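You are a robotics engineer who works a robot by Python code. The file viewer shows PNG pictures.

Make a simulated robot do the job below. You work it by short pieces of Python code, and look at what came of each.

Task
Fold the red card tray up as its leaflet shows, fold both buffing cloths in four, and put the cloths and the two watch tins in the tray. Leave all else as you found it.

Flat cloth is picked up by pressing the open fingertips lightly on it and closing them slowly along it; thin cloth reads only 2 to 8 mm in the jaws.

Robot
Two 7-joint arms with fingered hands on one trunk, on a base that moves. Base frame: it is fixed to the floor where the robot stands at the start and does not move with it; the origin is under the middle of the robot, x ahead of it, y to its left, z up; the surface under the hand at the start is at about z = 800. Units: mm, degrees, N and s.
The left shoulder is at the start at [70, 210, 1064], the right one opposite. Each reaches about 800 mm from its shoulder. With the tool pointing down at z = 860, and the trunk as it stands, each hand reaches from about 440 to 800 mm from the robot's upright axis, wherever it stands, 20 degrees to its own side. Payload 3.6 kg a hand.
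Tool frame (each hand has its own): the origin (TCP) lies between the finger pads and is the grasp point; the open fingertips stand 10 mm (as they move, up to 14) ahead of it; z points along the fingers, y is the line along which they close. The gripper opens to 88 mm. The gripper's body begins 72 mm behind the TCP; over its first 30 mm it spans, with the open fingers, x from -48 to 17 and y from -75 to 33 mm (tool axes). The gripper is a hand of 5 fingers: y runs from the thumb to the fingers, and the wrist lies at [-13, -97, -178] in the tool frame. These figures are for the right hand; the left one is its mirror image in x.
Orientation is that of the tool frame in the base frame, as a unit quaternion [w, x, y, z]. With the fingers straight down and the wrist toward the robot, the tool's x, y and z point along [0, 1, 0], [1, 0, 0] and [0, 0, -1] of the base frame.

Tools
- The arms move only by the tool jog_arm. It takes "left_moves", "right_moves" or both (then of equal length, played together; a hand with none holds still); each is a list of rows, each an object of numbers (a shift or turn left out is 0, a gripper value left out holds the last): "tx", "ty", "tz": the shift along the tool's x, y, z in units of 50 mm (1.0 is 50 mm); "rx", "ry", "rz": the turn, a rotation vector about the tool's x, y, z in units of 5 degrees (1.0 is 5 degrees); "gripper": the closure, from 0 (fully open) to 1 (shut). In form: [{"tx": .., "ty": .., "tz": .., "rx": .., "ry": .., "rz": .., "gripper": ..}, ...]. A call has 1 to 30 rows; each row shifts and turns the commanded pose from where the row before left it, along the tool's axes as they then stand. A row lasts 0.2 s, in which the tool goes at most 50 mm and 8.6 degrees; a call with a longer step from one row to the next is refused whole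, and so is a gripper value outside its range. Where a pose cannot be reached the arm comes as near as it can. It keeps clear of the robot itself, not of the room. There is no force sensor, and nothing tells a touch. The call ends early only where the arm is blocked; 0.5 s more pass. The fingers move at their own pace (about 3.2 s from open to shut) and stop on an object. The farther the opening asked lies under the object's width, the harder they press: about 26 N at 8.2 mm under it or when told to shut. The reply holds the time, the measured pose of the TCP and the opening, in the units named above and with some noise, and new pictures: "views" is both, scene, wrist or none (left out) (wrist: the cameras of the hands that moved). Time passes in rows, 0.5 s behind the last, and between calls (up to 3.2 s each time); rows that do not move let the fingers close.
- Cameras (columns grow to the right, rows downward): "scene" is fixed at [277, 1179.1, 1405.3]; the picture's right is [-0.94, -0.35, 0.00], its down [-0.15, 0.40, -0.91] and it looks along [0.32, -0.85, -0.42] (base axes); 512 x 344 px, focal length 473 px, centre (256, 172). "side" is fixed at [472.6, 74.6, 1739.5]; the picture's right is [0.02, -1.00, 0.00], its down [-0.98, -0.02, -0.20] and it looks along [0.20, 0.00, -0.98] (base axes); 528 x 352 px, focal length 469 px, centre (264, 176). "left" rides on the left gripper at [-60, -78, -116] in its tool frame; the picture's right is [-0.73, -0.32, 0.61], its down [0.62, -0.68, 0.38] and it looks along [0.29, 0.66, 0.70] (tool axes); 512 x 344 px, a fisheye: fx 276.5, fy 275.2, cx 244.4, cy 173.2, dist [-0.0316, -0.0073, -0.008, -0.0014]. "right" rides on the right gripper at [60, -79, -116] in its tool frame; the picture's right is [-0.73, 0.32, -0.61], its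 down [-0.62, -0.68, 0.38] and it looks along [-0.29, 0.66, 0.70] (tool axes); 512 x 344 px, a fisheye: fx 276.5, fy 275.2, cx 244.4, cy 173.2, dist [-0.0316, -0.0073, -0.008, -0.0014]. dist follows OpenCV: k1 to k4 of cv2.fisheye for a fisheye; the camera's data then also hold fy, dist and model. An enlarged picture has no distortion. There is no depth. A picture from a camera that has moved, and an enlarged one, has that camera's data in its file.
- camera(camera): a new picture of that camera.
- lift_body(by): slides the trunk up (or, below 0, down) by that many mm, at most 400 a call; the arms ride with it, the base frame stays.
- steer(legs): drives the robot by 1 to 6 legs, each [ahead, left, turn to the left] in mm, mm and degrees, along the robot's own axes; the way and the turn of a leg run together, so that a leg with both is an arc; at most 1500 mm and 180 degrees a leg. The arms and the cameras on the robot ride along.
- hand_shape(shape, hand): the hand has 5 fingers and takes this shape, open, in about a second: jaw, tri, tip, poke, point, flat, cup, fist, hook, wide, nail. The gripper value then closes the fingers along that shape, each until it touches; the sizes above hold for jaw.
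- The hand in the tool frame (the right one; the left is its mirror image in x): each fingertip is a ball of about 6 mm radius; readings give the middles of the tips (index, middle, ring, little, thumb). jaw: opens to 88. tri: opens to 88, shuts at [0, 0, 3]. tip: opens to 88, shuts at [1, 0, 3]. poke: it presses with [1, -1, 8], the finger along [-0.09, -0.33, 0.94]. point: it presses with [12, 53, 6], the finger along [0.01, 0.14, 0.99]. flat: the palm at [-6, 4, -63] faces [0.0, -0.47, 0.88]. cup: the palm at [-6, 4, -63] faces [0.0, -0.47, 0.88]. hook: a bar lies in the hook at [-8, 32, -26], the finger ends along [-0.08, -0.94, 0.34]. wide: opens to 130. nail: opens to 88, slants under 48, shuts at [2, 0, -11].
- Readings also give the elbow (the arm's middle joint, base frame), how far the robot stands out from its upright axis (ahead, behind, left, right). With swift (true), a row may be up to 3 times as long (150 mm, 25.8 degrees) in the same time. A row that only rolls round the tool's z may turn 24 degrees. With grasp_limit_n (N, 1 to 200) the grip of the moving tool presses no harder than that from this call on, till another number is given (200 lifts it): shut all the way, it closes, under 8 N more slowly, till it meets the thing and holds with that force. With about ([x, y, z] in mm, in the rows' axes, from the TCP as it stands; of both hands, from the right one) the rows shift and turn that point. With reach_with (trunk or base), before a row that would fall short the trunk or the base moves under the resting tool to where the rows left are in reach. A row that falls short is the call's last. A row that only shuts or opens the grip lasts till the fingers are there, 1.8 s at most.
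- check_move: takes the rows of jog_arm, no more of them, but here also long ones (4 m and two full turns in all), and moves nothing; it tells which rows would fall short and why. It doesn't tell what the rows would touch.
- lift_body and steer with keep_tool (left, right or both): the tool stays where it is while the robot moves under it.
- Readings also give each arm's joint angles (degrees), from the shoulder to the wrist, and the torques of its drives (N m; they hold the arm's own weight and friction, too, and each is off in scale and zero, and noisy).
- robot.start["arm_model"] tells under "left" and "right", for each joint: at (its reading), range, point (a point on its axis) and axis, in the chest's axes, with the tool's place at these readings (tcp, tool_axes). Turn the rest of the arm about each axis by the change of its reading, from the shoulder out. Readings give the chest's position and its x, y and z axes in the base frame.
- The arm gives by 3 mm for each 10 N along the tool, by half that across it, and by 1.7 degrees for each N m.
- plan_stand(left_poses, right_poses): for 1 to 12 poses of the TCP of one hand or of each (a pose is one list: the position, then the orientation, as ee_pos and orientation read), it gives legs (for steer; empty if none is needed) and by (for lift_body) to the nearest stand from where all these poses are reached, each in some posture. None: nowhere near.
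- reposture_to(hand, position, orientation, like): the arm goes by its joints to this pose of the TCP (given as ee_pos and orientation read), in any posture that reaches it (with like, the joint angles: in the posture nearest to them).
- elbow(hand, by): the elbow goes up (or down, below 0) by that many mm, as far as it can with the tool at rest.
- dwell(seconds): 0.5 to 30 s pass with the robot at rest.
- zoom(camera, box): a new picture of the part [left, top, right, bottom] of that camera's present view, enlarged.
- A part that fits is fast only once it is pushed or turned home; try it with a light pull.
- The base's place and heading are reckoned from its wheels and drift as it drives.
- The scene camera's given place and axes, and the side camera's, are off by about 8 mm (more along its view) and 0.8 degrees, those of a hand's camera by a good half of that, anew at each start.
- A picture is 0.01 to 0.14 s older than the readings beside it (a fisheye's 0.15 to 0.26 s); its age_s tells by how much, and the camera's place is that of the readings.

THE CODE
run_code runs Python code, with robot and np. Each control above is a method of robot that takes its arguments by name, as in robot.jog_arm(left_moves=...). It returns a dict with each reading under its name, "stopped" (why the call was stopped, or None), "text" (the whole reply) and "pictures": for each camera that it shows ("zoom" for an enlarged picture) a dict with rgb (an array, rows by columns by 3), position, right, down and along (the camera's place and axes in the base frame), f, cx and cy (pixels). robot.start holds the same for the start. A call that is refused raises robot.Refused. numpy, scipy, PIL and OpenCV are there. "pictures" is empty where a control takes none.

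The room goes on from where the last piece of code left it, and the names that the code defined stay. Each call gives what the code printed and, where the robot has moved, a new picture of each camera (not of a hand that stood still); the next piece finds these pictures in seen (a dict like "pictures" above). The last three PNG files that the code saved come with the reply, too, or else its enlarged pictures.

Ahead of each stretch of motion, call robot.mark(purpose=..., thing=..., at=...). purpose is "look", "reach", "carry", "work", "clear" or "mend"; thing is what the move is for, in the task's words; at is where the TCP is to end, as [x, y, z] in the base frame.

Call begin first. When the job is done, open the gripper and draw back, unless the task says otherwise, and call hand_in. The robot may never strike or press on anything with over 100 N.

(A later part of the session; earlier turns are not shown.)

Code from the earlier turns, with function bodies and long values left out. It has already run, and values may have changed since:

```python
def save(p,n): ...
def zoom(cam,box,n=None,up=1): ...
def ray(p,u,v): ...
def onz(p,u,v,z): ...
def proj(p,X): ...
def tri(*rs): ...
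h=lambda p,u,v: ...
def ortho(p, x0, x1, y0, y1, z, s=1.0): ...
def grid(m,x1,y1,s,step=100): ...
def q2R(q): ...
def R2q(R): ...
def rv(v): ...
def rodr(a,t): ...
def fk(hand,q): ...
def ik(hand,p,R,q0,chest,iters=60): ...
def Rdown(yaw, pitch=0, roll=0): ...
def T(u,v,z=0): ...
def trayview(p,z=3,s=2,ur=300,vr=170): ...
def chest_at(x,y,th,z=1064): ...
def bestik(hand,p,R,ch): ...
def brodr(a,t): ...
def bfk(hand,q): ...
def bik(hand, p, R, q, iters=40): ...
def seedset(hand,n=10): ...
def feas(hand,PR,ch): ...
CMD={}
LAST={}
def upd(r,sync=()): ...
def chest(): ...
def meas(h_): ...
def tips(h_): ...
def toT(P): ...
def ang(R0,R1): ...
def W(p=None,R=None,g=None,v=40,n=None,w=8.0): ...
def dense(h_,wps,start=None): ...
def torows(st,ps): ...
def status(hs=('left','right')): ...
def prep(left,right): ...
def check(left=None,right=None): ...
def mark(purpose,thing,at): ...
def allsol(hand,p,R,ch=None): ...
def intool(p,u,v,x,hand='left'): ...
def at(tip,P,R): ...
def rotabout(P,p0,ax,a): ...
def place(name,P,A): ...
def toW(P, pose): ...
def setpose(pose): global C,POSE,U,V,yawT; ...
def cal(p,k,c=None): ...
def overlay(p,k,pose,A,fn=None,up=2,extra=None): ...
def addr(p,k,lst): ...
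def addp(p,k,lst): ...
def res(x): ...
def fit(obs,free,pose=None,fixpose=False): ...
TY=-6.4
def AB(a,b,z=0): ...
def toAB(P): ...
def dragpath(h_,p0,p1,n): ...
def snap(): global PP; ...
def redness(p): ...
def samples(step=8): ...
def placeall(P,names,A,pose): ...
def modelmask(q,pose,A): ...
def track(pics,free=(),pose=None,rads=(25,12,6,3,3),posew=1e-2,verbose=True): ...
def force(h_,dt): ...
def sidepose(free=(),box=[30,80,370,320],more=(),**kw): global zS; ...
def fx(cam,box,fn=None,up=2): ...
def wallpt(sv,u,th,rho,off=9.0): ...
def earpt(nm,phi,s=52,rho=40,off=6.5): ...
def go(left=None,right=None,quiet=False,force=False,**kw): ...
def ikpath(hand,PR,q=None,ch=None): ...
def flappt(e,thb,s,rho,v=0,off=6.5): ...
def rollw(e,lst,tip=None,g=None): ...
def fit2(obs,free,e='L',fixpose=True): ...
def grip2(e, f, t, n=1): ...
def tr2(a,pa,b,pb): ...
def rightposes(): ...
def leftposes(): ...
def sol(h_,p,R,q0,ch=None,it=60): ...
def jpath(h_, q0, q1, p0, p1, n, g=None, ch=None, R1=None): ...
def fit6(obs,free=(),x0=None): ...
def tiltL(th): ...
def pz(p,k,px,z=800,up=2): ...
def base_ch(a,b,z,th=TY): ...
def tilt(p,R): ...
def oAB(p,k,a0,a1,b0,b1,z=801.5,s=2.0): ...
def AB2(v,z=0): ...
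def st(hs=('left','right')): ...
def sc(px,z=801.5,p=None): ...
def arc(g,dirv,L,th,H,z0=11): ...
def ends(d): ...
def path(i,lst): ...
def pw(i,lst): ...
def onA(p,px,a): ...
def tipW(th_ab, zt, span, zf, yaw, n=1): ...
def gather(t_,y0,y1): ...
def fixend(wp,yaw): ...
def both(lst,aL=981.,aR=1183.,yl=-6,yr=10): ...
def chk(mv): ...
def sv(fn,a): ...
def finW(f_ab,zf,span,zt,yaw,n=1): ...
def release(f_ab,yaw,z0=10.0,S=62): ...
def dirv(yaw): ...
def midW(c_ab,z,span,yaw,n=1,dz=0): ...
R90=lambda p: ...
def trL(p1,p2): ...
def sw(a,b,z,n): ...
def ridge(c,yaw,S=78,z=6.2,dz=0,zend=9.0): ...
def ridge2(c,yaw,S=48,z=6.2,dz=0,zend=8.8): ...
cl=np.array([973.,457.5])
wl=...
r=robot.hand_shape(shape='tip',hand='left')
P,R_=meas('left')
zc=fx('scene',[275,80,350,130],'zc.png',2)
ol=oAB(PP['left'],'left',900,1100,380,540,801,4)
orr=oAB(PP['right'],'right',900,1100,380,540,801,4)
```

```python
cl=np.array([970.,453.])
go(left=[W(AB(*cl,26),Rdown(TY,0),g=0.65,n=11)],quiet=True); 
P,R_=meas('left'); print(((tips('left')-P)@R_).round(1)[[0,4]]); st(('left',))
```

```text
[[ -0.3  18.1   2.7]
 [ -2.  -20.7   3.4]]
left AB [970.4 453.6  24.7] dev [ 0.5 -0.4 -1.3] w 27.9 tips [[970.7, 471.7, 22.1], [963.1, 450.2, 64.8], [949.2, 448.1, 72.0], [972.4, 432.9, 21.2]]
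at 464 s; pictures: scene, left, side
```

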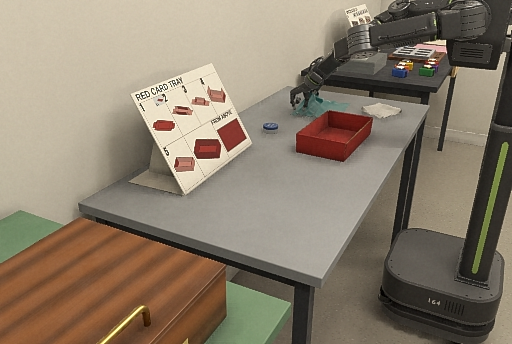

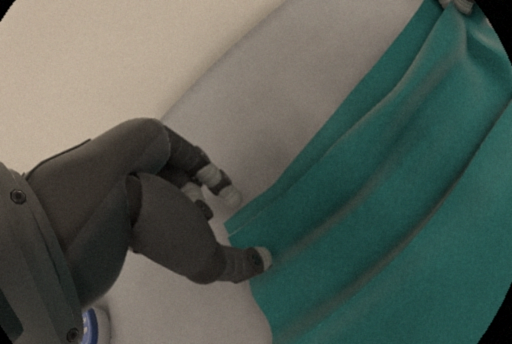

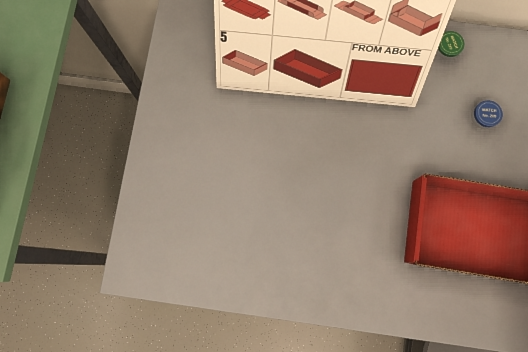

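```python
go(left=[W(AB(970,453.5,9.6),n=3),W(g=0.93,n=7),W(g=1.0,n=3),W(n=2)],quiet=True); st(('left',))
go(left=[W(AB(970,453,18),n=2),W(AB(970,453,42),n=2)],quiet=True); st(('left',))
snap()
zc=fx('scene',[275,80,350,130],'zc.png',2)
zl=fx('left',[180,140,320,300],'zl.png',2)
```

```text
left AB [970.5 455.   10.4] dev [ 1.5 -0.7  0.8] w 6.2 tips [[971.7, 461.8, 8.2], [963.0, 453.1, 59.1], [949.4, 450.7, 65.1], [972.1, 449.5, 9.6]]
left AB [970.5 453.5  41. ] dev [ 0.4 -0.5 -1. ] w 4.0 tips [[971.2, 458.6, 38.4], [963.0, 451.7, 89.7], [949.9, 449.9, 95.6], [971.7, 450.3, 40.0]]
at 470 s; pictures: scene, left, side, zc.png, zl.png
```

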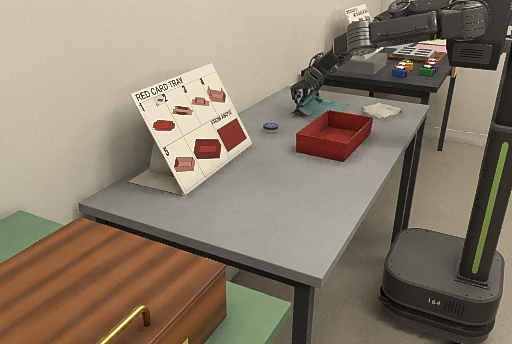

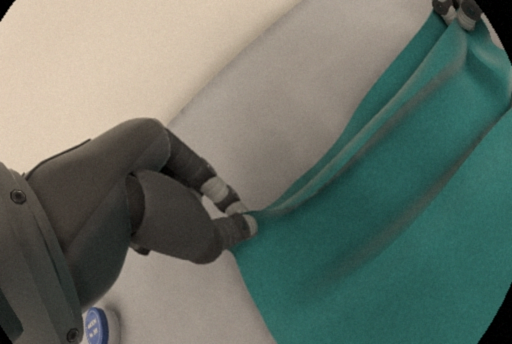

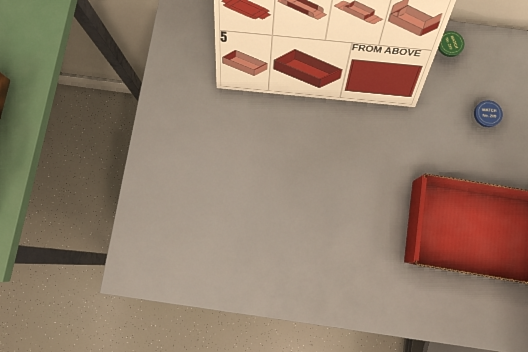

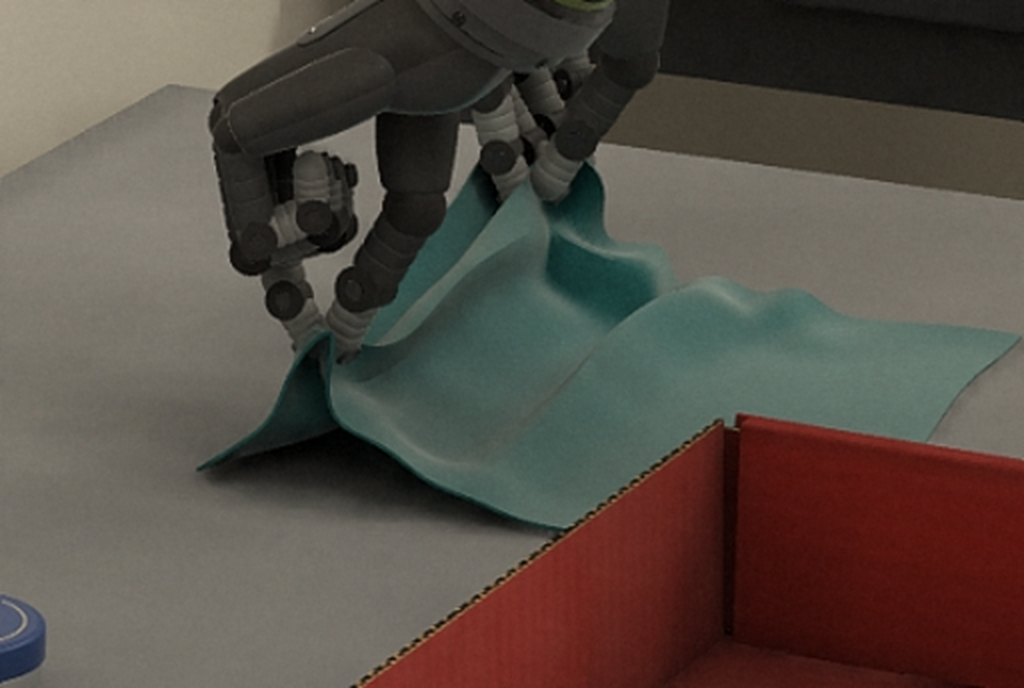

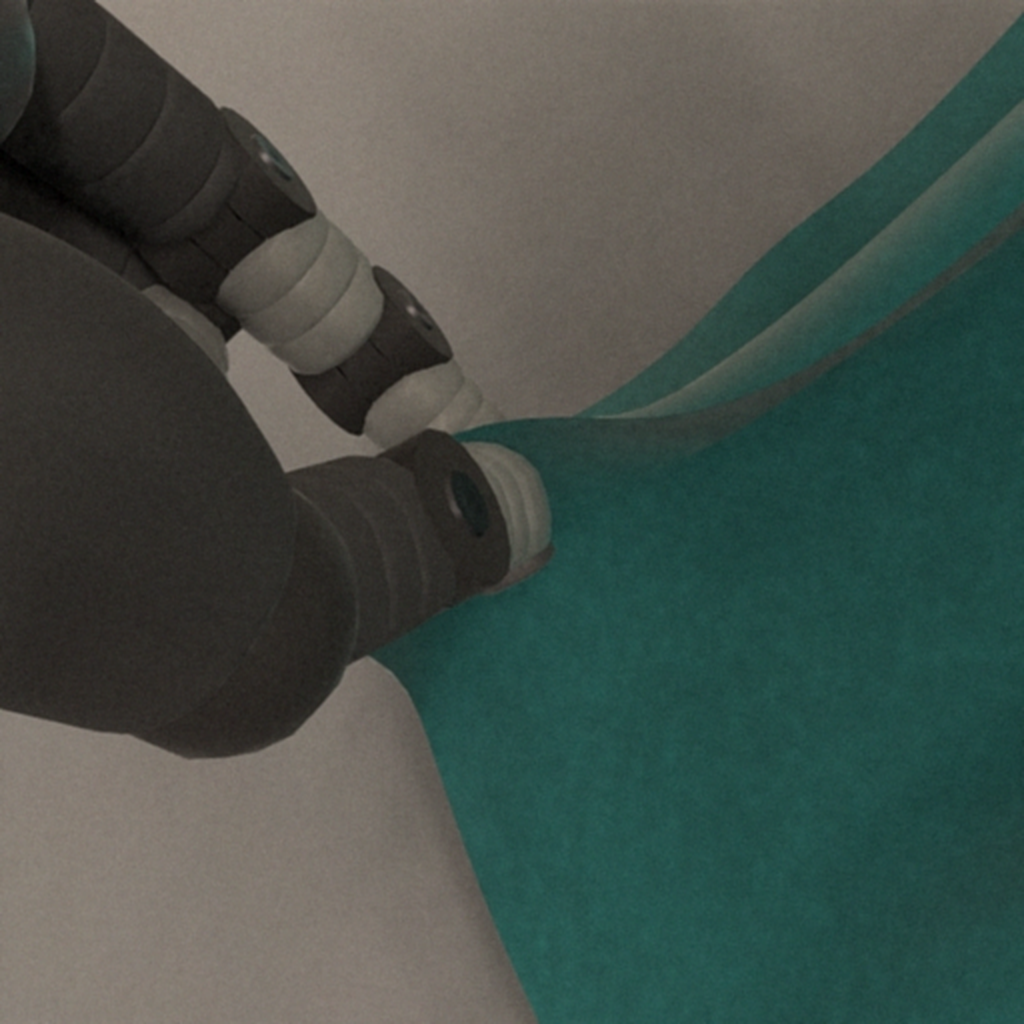

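```python
def both2(lst,aL=967.,aR=1166.,yl=-2,yr=5,dzR=18):
    return dict(left=[W(AB(aL,b_,z_),Rdown(TY+yl,p_),n=n_) for b_,z_,p_,n_ in lst],right=[W(AB(aR,b_,z_+dzR),Rdown(TY+yr,p_),n=n_) for b_,z_,p_,n_ in lst])
mv=both2([(440,120,6,3),(440,185,12,3),(445,212,15,2)])
print(chk(mv))
mark('work','teal buffing cloth',mv['right'][-1]['p'])
go(**mv,quiet=True); st()
print(LAST['left_elbow'],LAST['right_elbow'])
snap()
zc=fx('scene',[255,30,365,130],'zc.png',2)
```

```text
8 rows: every row is in reach
left AB [967.8 445.7 210.6] dev [ 0.6 -0.8 -1.4] w 3.7 tips [[968.8, 450.3, 209.9], [959.7, 431.9, 257.3], [946.5, 429.1, 262.5], [970.1, 441.9, 209.5]]
right AB [1165.4  445.1  229.5] dev [ 0.1  0.5 -0.5] w 0.0 tips [[1158.7, 456.5, 227.4], [1173.7, 447.4, 229.2], [1188.6, 447.0, 229.7], [1162.8, 446.4, 230.3]]
[496.0, -328.0, 1241.0] [392.0, -1016.0, 1271.0]
at 473 s; pictures: scene, right, left, side, zc.png
```

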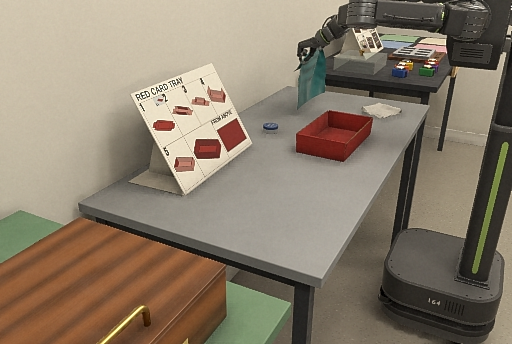

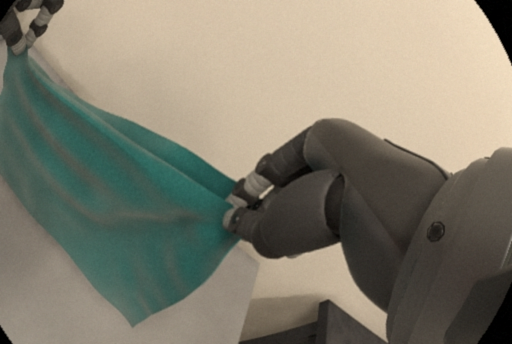

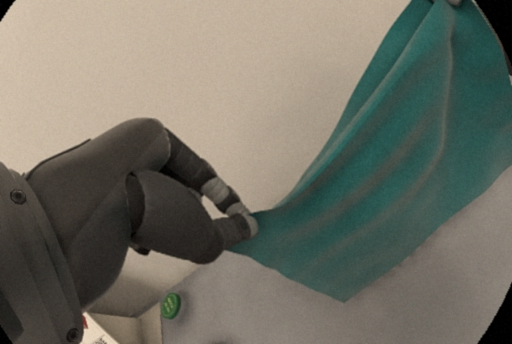

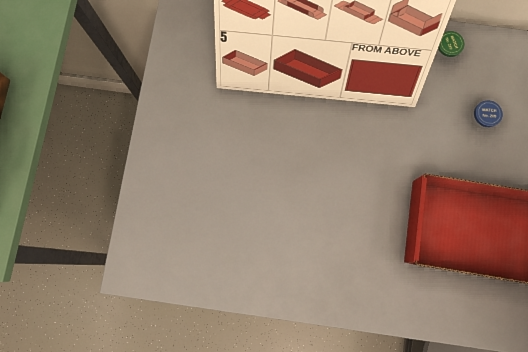

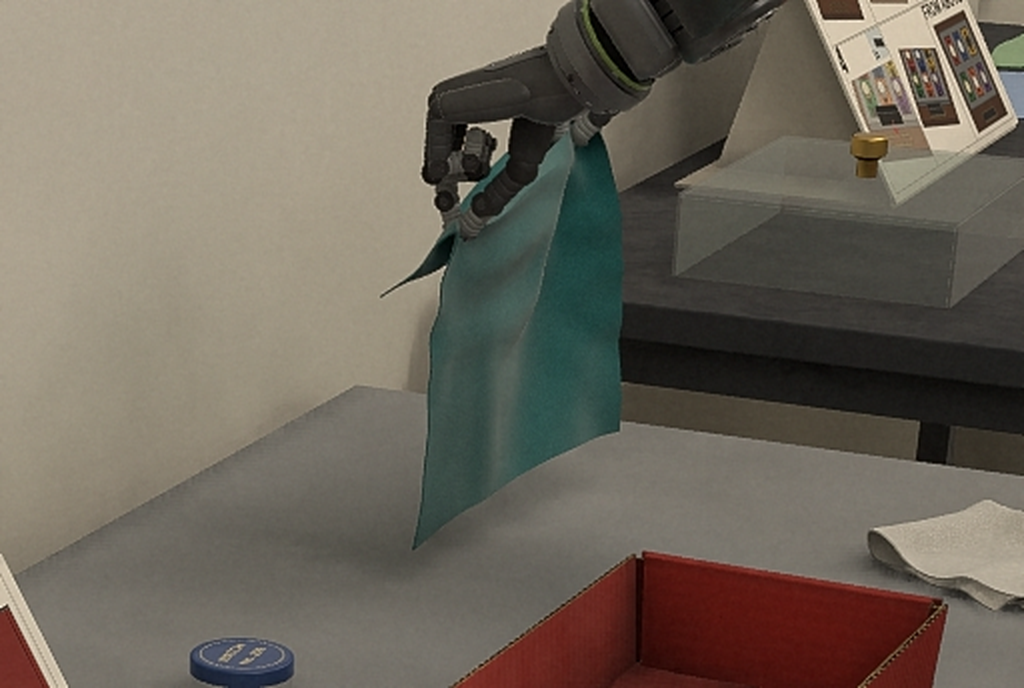

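```python
for nm,k,p1,p2 in [('LL','left',(346.5*2,302*2),(413,549)),('LR','right',(132*2,326*2),(619,431))]:
    X,e=tr2((PP[k],k),p1,(zc,'scene'),p2); print(nm,toAB(X).round(0),np.round(e[0],1))
print(onA(zc,(380,297),948),onA(zc,(413,549),948))
```

```text
LL [948. 458.  21.] 5.4
LR [1190.  424.   40.] 0.3
[948.  487.1 168.4] [948.  459.9  22.8]
at 473 s; pictures: none, as the robot has not moved
```

```python
mv=both2([(425,196,18,2),(385,177,20,3),(335,128,20,3),(290,78,20,3)],dzR=0)
print(chk(mv))
mark('work','teal buffing cloth',mv['right'][-1]['p'])
go(**mv,quiet=True); st()
snap()
zc=fx('scene',[290,70,380,130],'zc.png',2)
ol=oAB(PP['left'],'left',900,1240,230,500,801,2.2); orr=oAB(PP['right'],'right',900,1240,230,500,801,2.2)
sv('o.png',np.hstack([ol,orr]))
```

```text
11 rows: every row is in reach
left AB [967.8 290.7  76.8] dev [ 0.6 -0.9 -1.2] w 3.7 tips [[969.7, 294.5, 76.3], [959.7, 273.0, 122.1], [946.5, 269.7, 127.0], [970.2, 287.1, 75.4]]
right AB [1165.1  290.    77.6] dev [ 0.1  0.9 -0.4] w 0.0 tips [[1158.4, 301.5, 76.5], [1173.4, 292.3, 77.4], [1188.3, 291.9, 77.8], [1162.5, 291.2, 78.6]]
at 477 s; pictures: scene, right, left, side, zc.png, o.png
```

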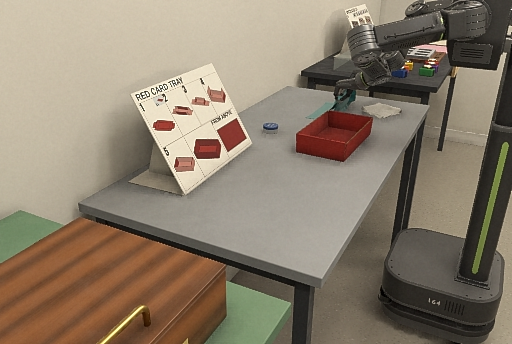

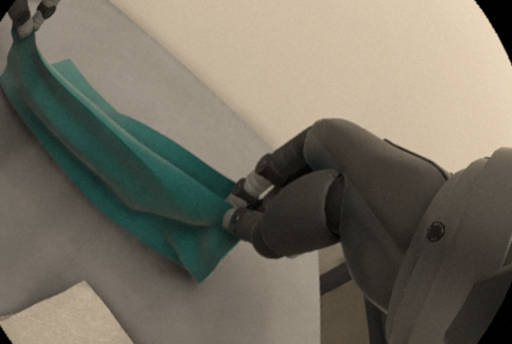

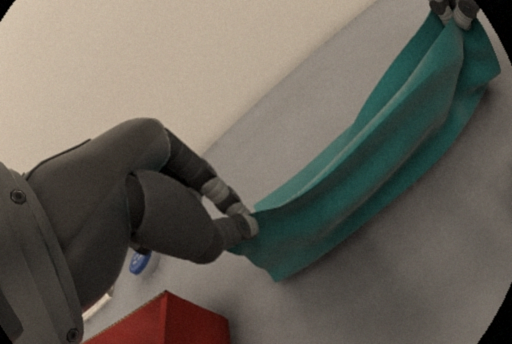

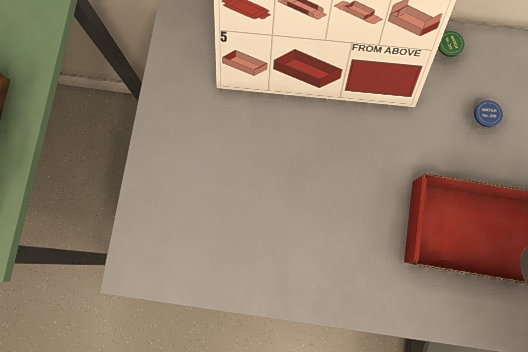

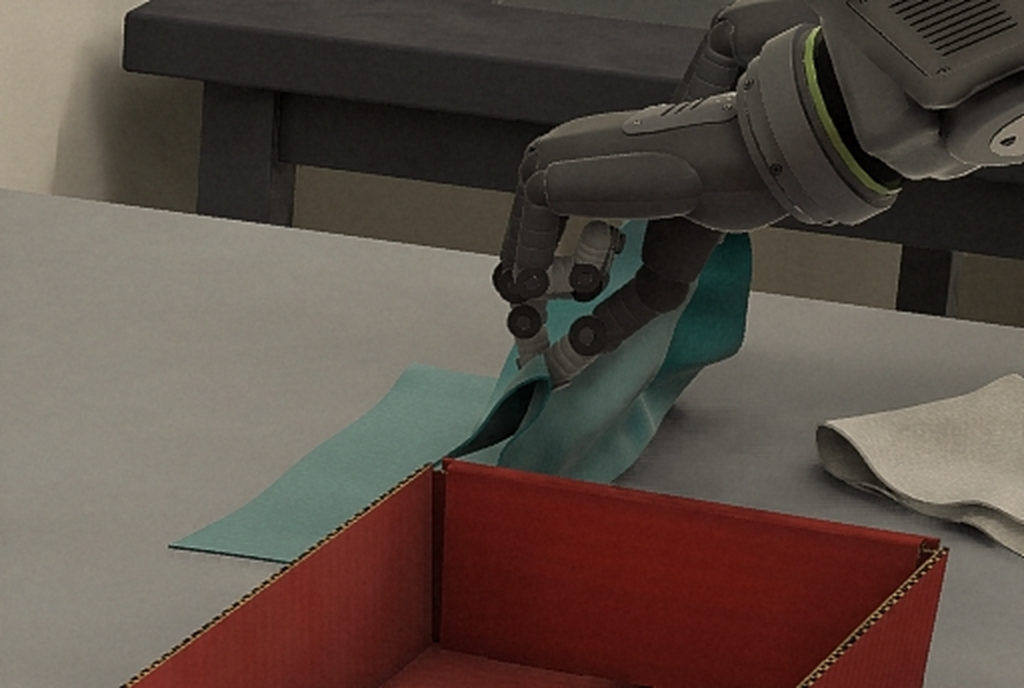

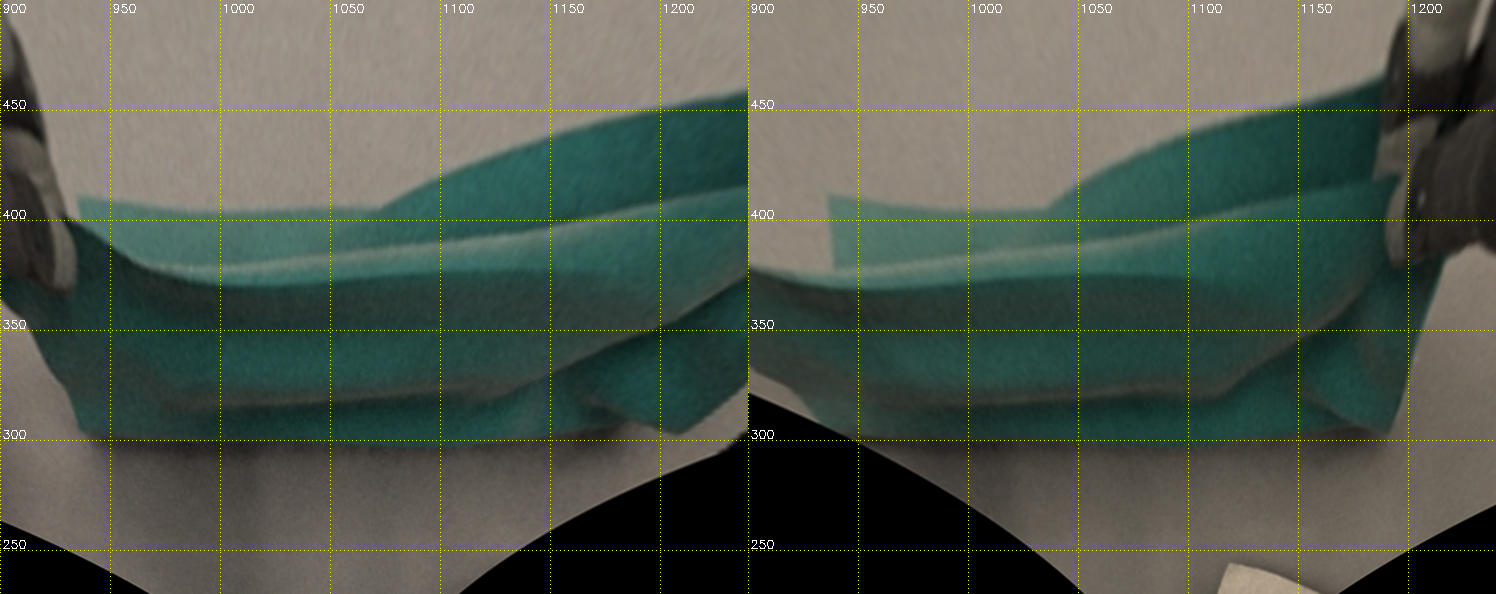

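```python
print('FR',sc((409,366),801),'FL',sc((169,546),801))
seq=[(284,66,22,2),(303,56,28,2),(332,40,32,2),(355,24,32,2)]
mv=dict(left=[W(AB(a_,b_,z_),Rdown(TY-2,p_),n=n_) for (b_,z_,p_,n_),a_ in zip(seq,(965,963,962,961))],
        right=[W(AB(1165,b_+d_,z_),Rdown(TY+5,p_),n=n_) for (b_,z_,p_,n_),d_ in zip(seq,(0,1,2,3))])
print(chk(mv))
mark('work','teal buffing cloth',mv['right'][-1]['p'])
go(**mv,quiet=True); st()
snap()
zc=fx('scene',[290,80,365,130],'zc.png',2)
ol=oAB(PP['left'],'left',900,1240,230,500,803,2.2); orr=oAB(PP['right'],'right',900,1240,230,500,803,2.2)
sv('o.png',np.hstack([ol,orr]))
```

```text
FR [1182.8  413.3] FL [933.  412.6]
8 rows: every row is in reach
left AB [962.2 355.2  22.5] dev [ 0.  -1.2 -1.5] w 3.4 tips [[964.0, 359.0, 22.8], [953.7, 328.4, 63.1], [940.5, 324.3, 67.2], [963.8, 352.5, 19.6]]
right AB [1163.7  357.5   23.6] dev [-0.3  1.3 -0.4] w 0.0 tips [[1156.9, 369.0, 25.1], [1171.9, 359.8, 23.8], [1186.8, 359.4, 23.7], [1161.1, 358.5, 24.8]]
at 480 s; pictures: scene, right, left, side, zc.png, o.png
```

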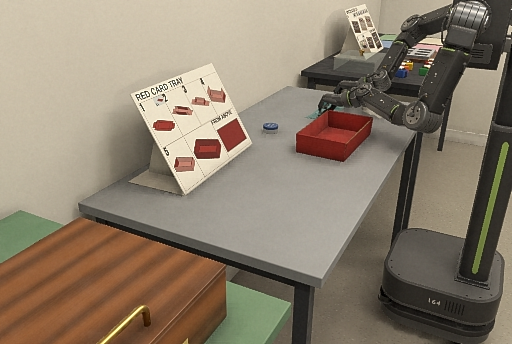

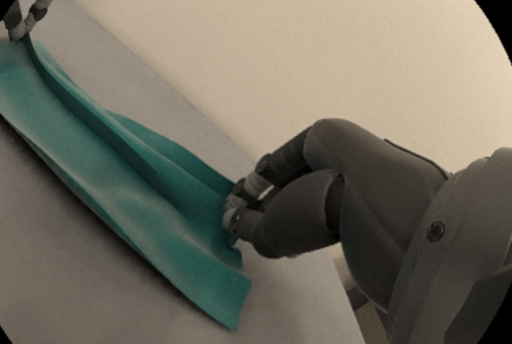

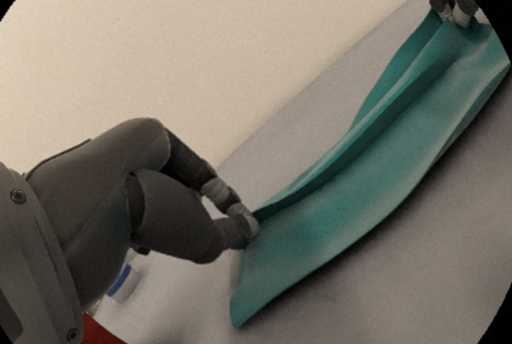

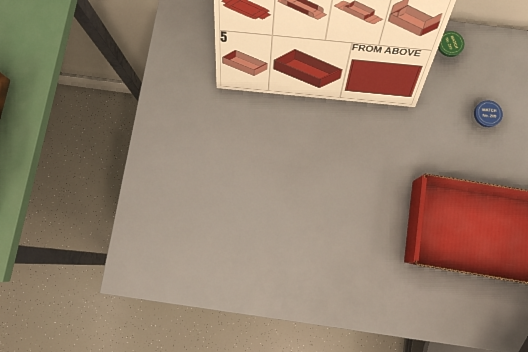

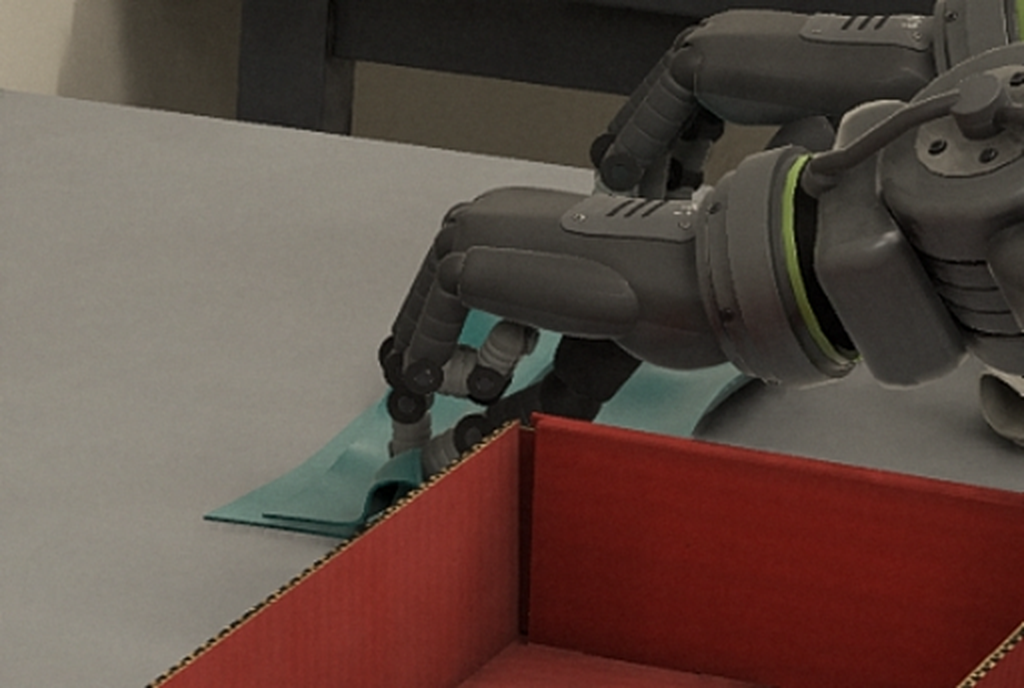

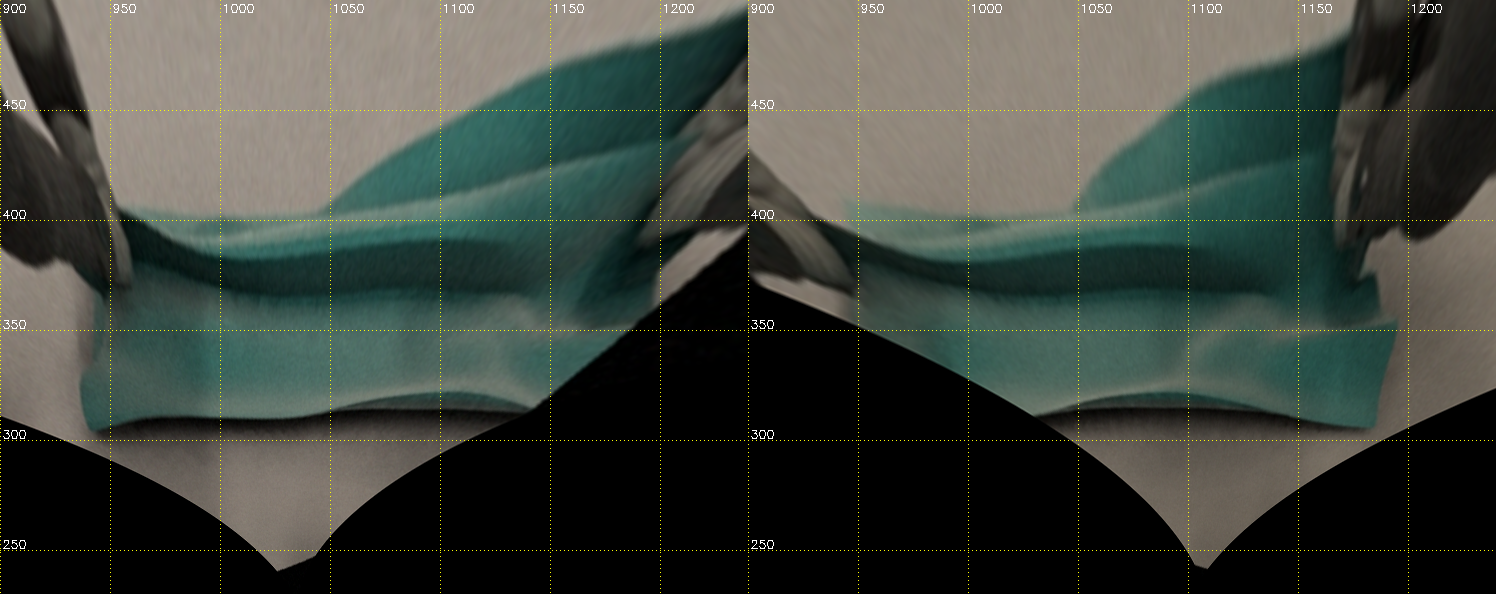

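```python
print(toAB(np.array(LAST['left_elbow'])).round(0),toAB(np.array(LAST['right_elbow'])).round(0),LAST['left_joint angles'],LAST['left_joint torques'])
P,R_=meas('left'); print('wrist',toAB(P+R_@np.array([13,-97,-178])).round(0))
z2=fx('scene',[290,50,470,170],'z2.png',2)
```

```text
[764. -54. 126.] [1409.  108.  307.] [9.9, 15.7, -38.6, 97.3, -34.8, -45.2, 58.7] [8.4, 1.06, 3.29, 3.46, -0.73, -0.06, 0.0]
wrist [943. 180. 123.]
at 480 s; pictures: z2.png
```

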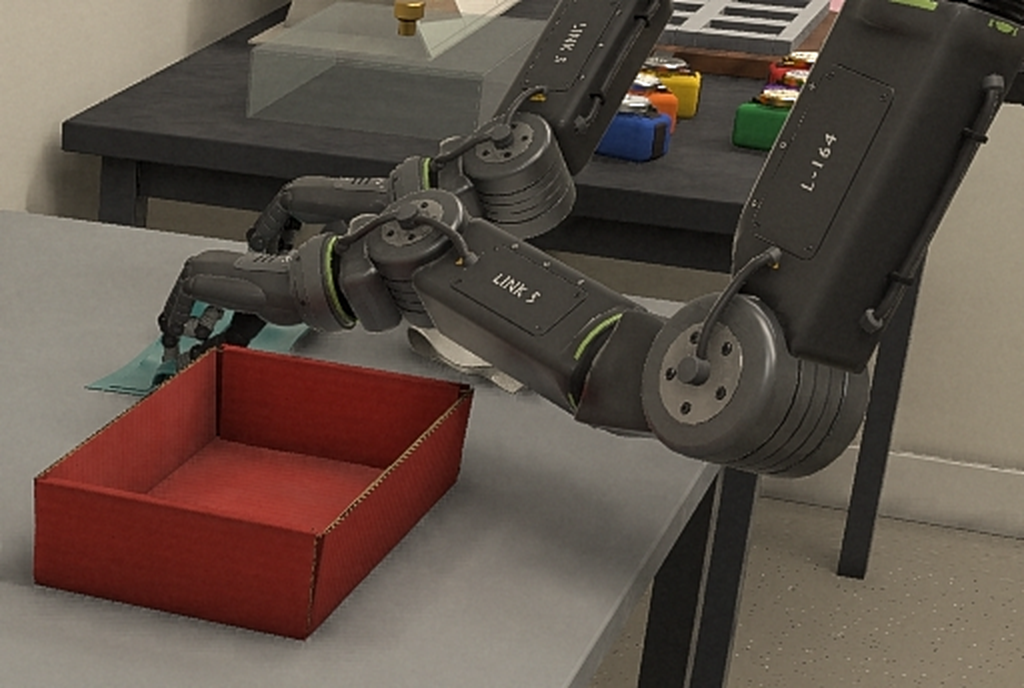

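```python
cl=np.array([961.,355.]); cr=np.array([1165.,360.])
wl=[W(AB(*cl,20),Rdown(TY-2,14),n=3),W(AB(*cl,11.2),Rdown(TY-2,0),n=2),W(g=0.54,n=10),W(n=2),W(AB(*cl,30),n=1),W(AB(930,330,120),Rdown(TY-10,0),n=4)]
wr=[W(AB(*cr,20),Rdown(TY+4,14),n=3),W(AB(*cr,10.0),Rdown(TY+3,1),n=2),midW(cr,7.0,54,3,10),W(n=2),W(AB(*cr,30),n=1),W(AB(1140,340,110),Rdown(TY+20,0),n=4)]
print(chk(dict(left=wl,right=wr)))
mark('clear','teal buffing cloth',AB(1140,340,110))
go(left=wl,right=wr,quiet=True); st()
print(toAB(np.array(LAST['left_elbow'])).round(0))
snap()
zc=fx('scene',[290,80,365,130],'zc.png',2)
ol=oAB(PP['left'],'left',900,1240,230,500,802,2.2); orr=oAB(PP['right'],'right',900,1240,230,500,802,2.2)
sv('o.png',np.hstack([ol,orr]))
```

```text
22 rows: every row is in reach
left AB [930.2 330.8 118.6] dev [ 0.7 -0.3 -1.4] w 38.4 tips [[934.7, 355.5, 114.9], [923.1, 328.7, 158.9], [908.2, 328.4, 165.7], [925.0, 305.2, 116.2]]
right AB [1139.   340.8  109.4] dev [ 0.9  0.9 -0.6] w 40.6 tips [[1125.0, 363.3, 106.1], [1137.8, 369.3, 106.2], [1151.3, 374.3, 108.3], [1148.7, 314.3, 107.1]]
[675.  61. 230.]
at 488 s; pictures: scene, right, left, side, zc.png, o.png
```

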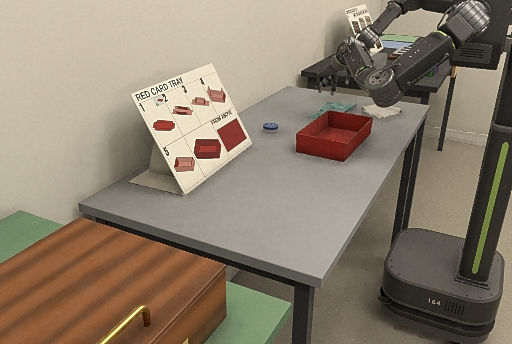

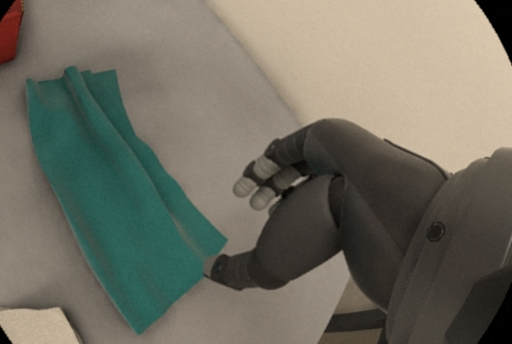

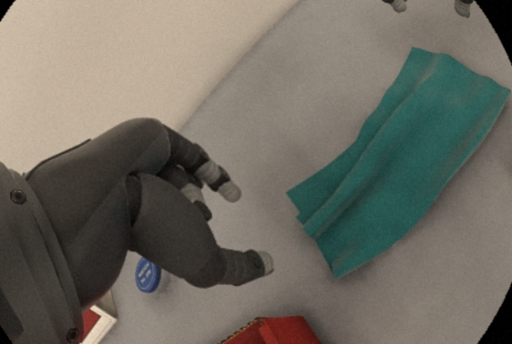

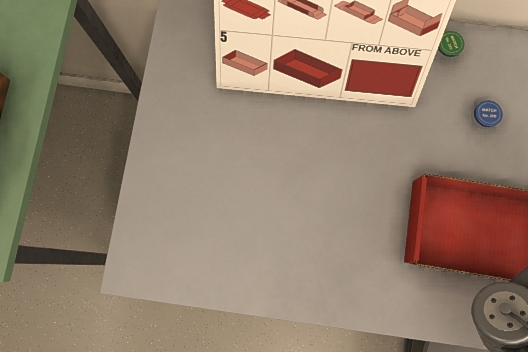

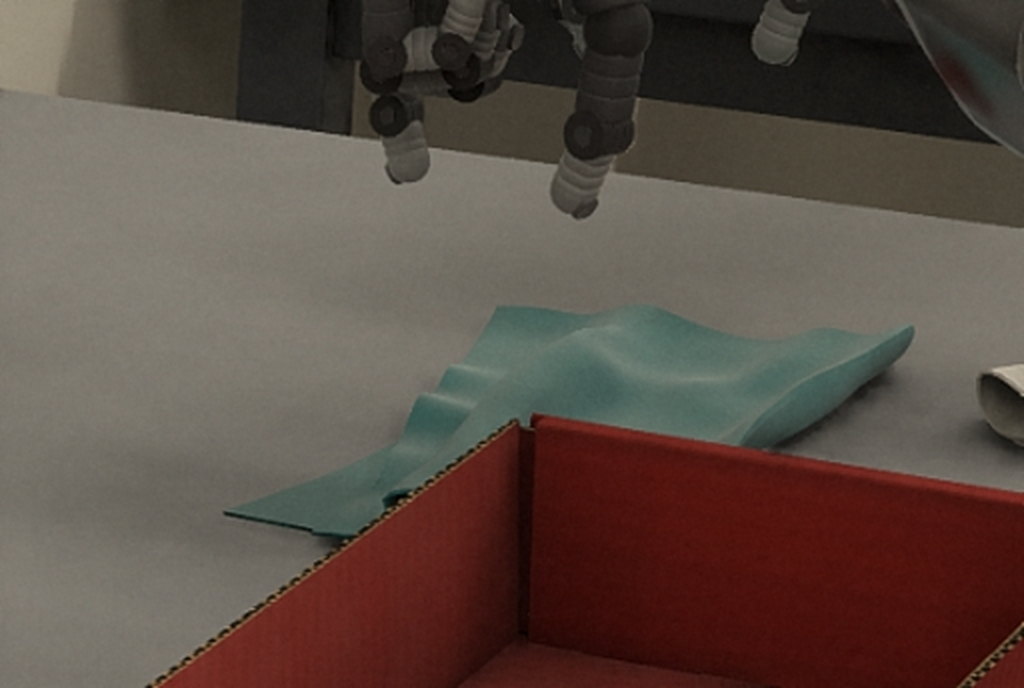

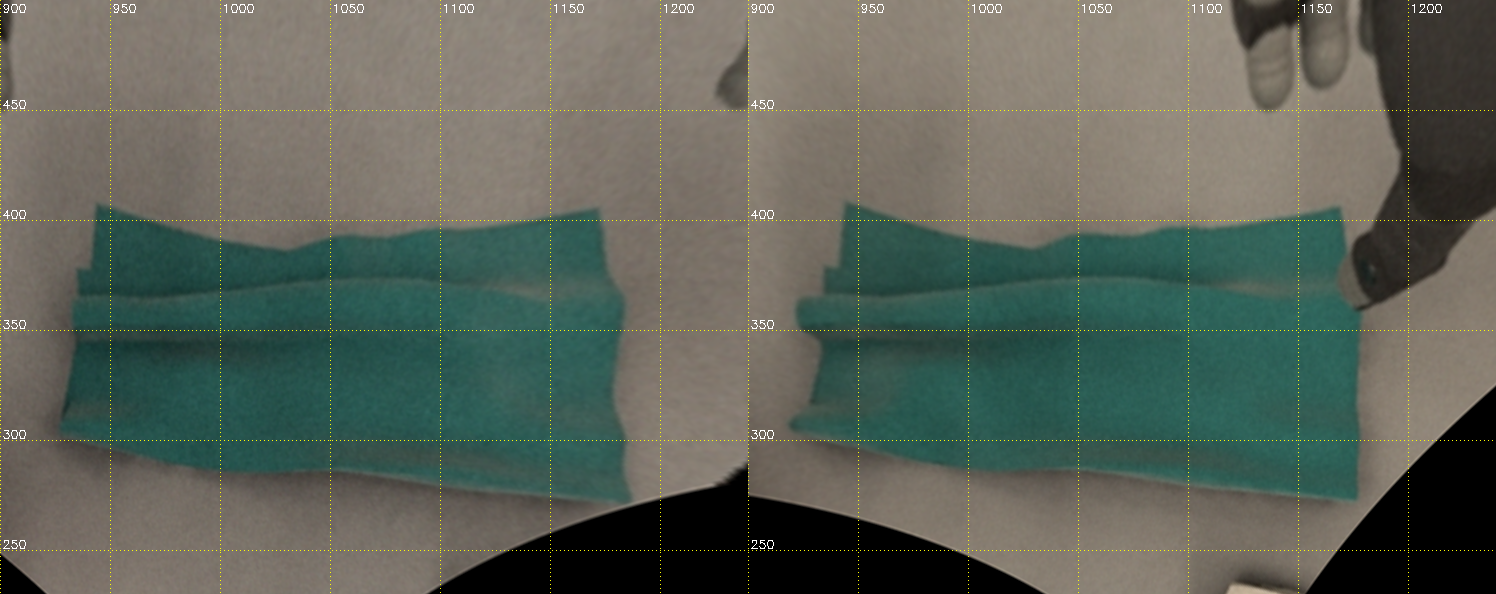

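```python
zl=fx('left',[270,160,380,290],'zl.png',2)
zr=fx('right',[10,55,130,150],'zr.png',2)
zr2=fx('right',[110,200,250,344],'zr2.png',2)
```

```text
at 488 s; pictures: zl.png, zr.png, zr2.png
```

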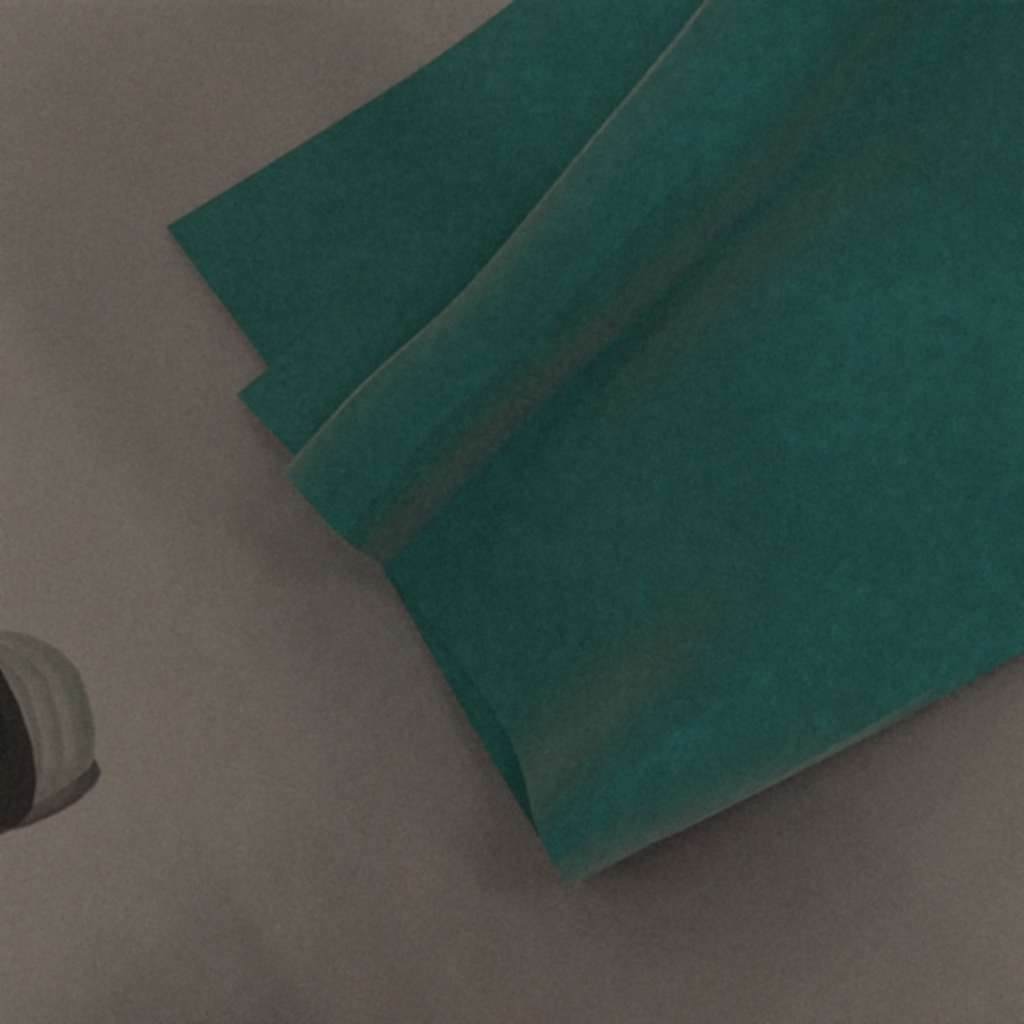

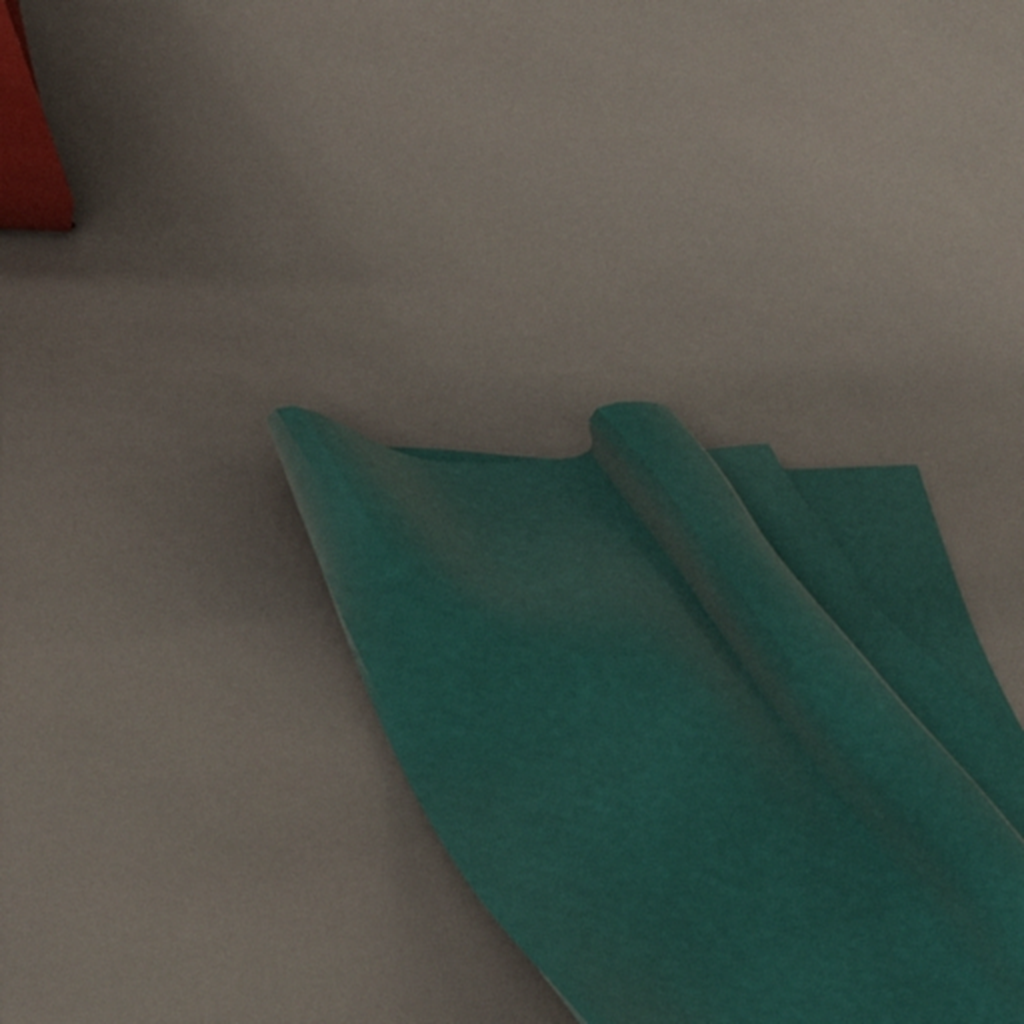

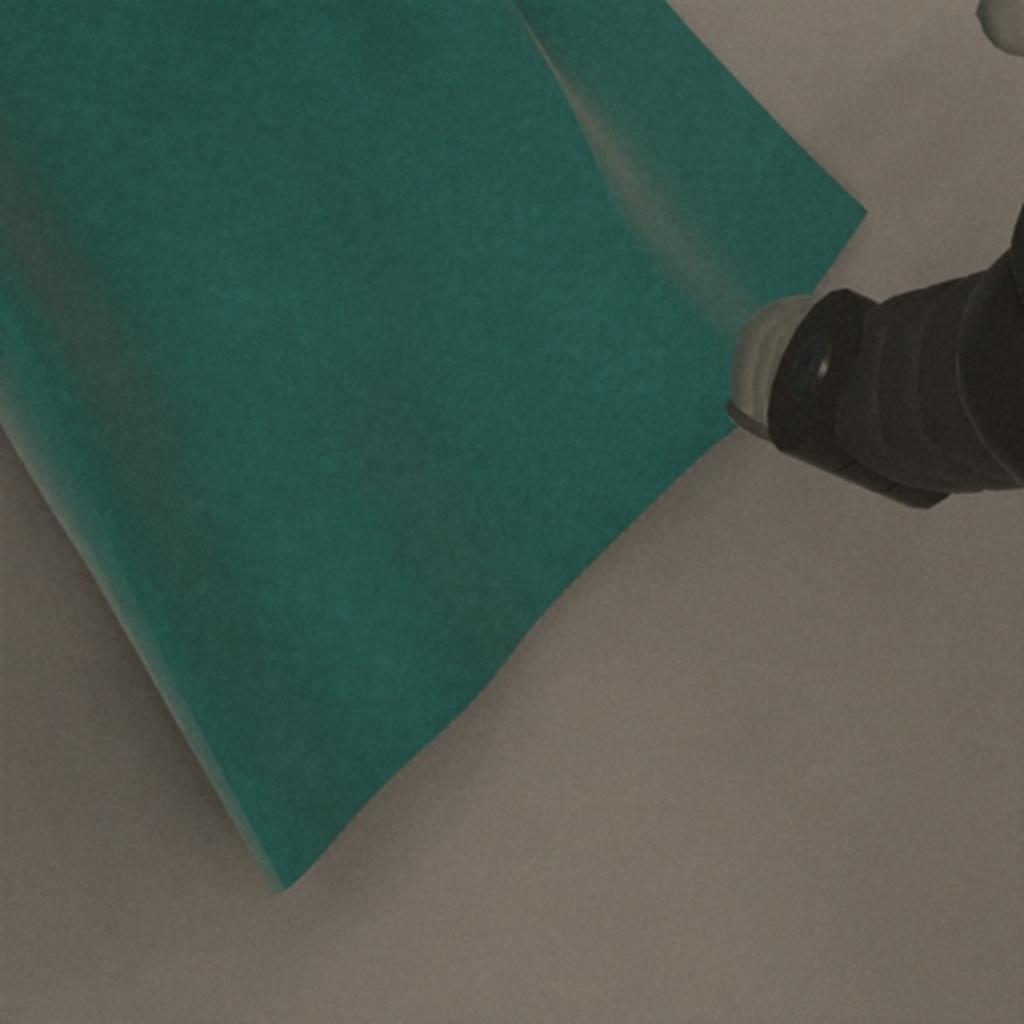

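```python
def tipT(th,span,z,yaw,n,pit=0):   # 'tip' shape: thumb at th, tips' commanded height z
    c=np.array(th)+dirv(yaw)*(span/2+1.3)
    return W(AB(c[0],c[1],z+4.2),Rdown(TY+yaw,pit),g=(95-span)/83.5,n=n)
th=(950,334)
wl=[tipT(th,37.5,30,-10,4),tipT(th,37.5,6.2,-10,3),tipT(th,69,6.2,-10,9),W(n=2),tipT(th,69,30,-10,1),W(AB(900,330,130),Rdown(TY-10,0),n=4)]
wr=[W(AB(1150,335,105),Rdown(TY+50,0),n=6)]
print(chk(dict(left=wl)))
mark('work','teal buffing cloth',wl[2]['p'])
go(left=wl[:4],quiet=True); st(('left',))
snap()
zr=fx('right',[10,55,130,150],'zr.png',2)
ol=oAB(PP['left'],'left',900,1240,230,500,802,2.2); orr=oAB(PP['right'],'right',900,1240,230,500,802,2.2)
sv('o.png',np.hstack([ol,orr]))
```

```text
23 rows: every row is in reach
left AB [956.5 369.9  10.7] dev [ 0.6 -0.4  0.3] w 22.6 tips [[960.4, 380.8, 9.0], [948.3, 368.2, 56.7], [934.0, 368.0, 63.0], [955.6, 356.2, 9.6]]
at 492 s; pictures: scene, left, side, zr.png, o.png
```

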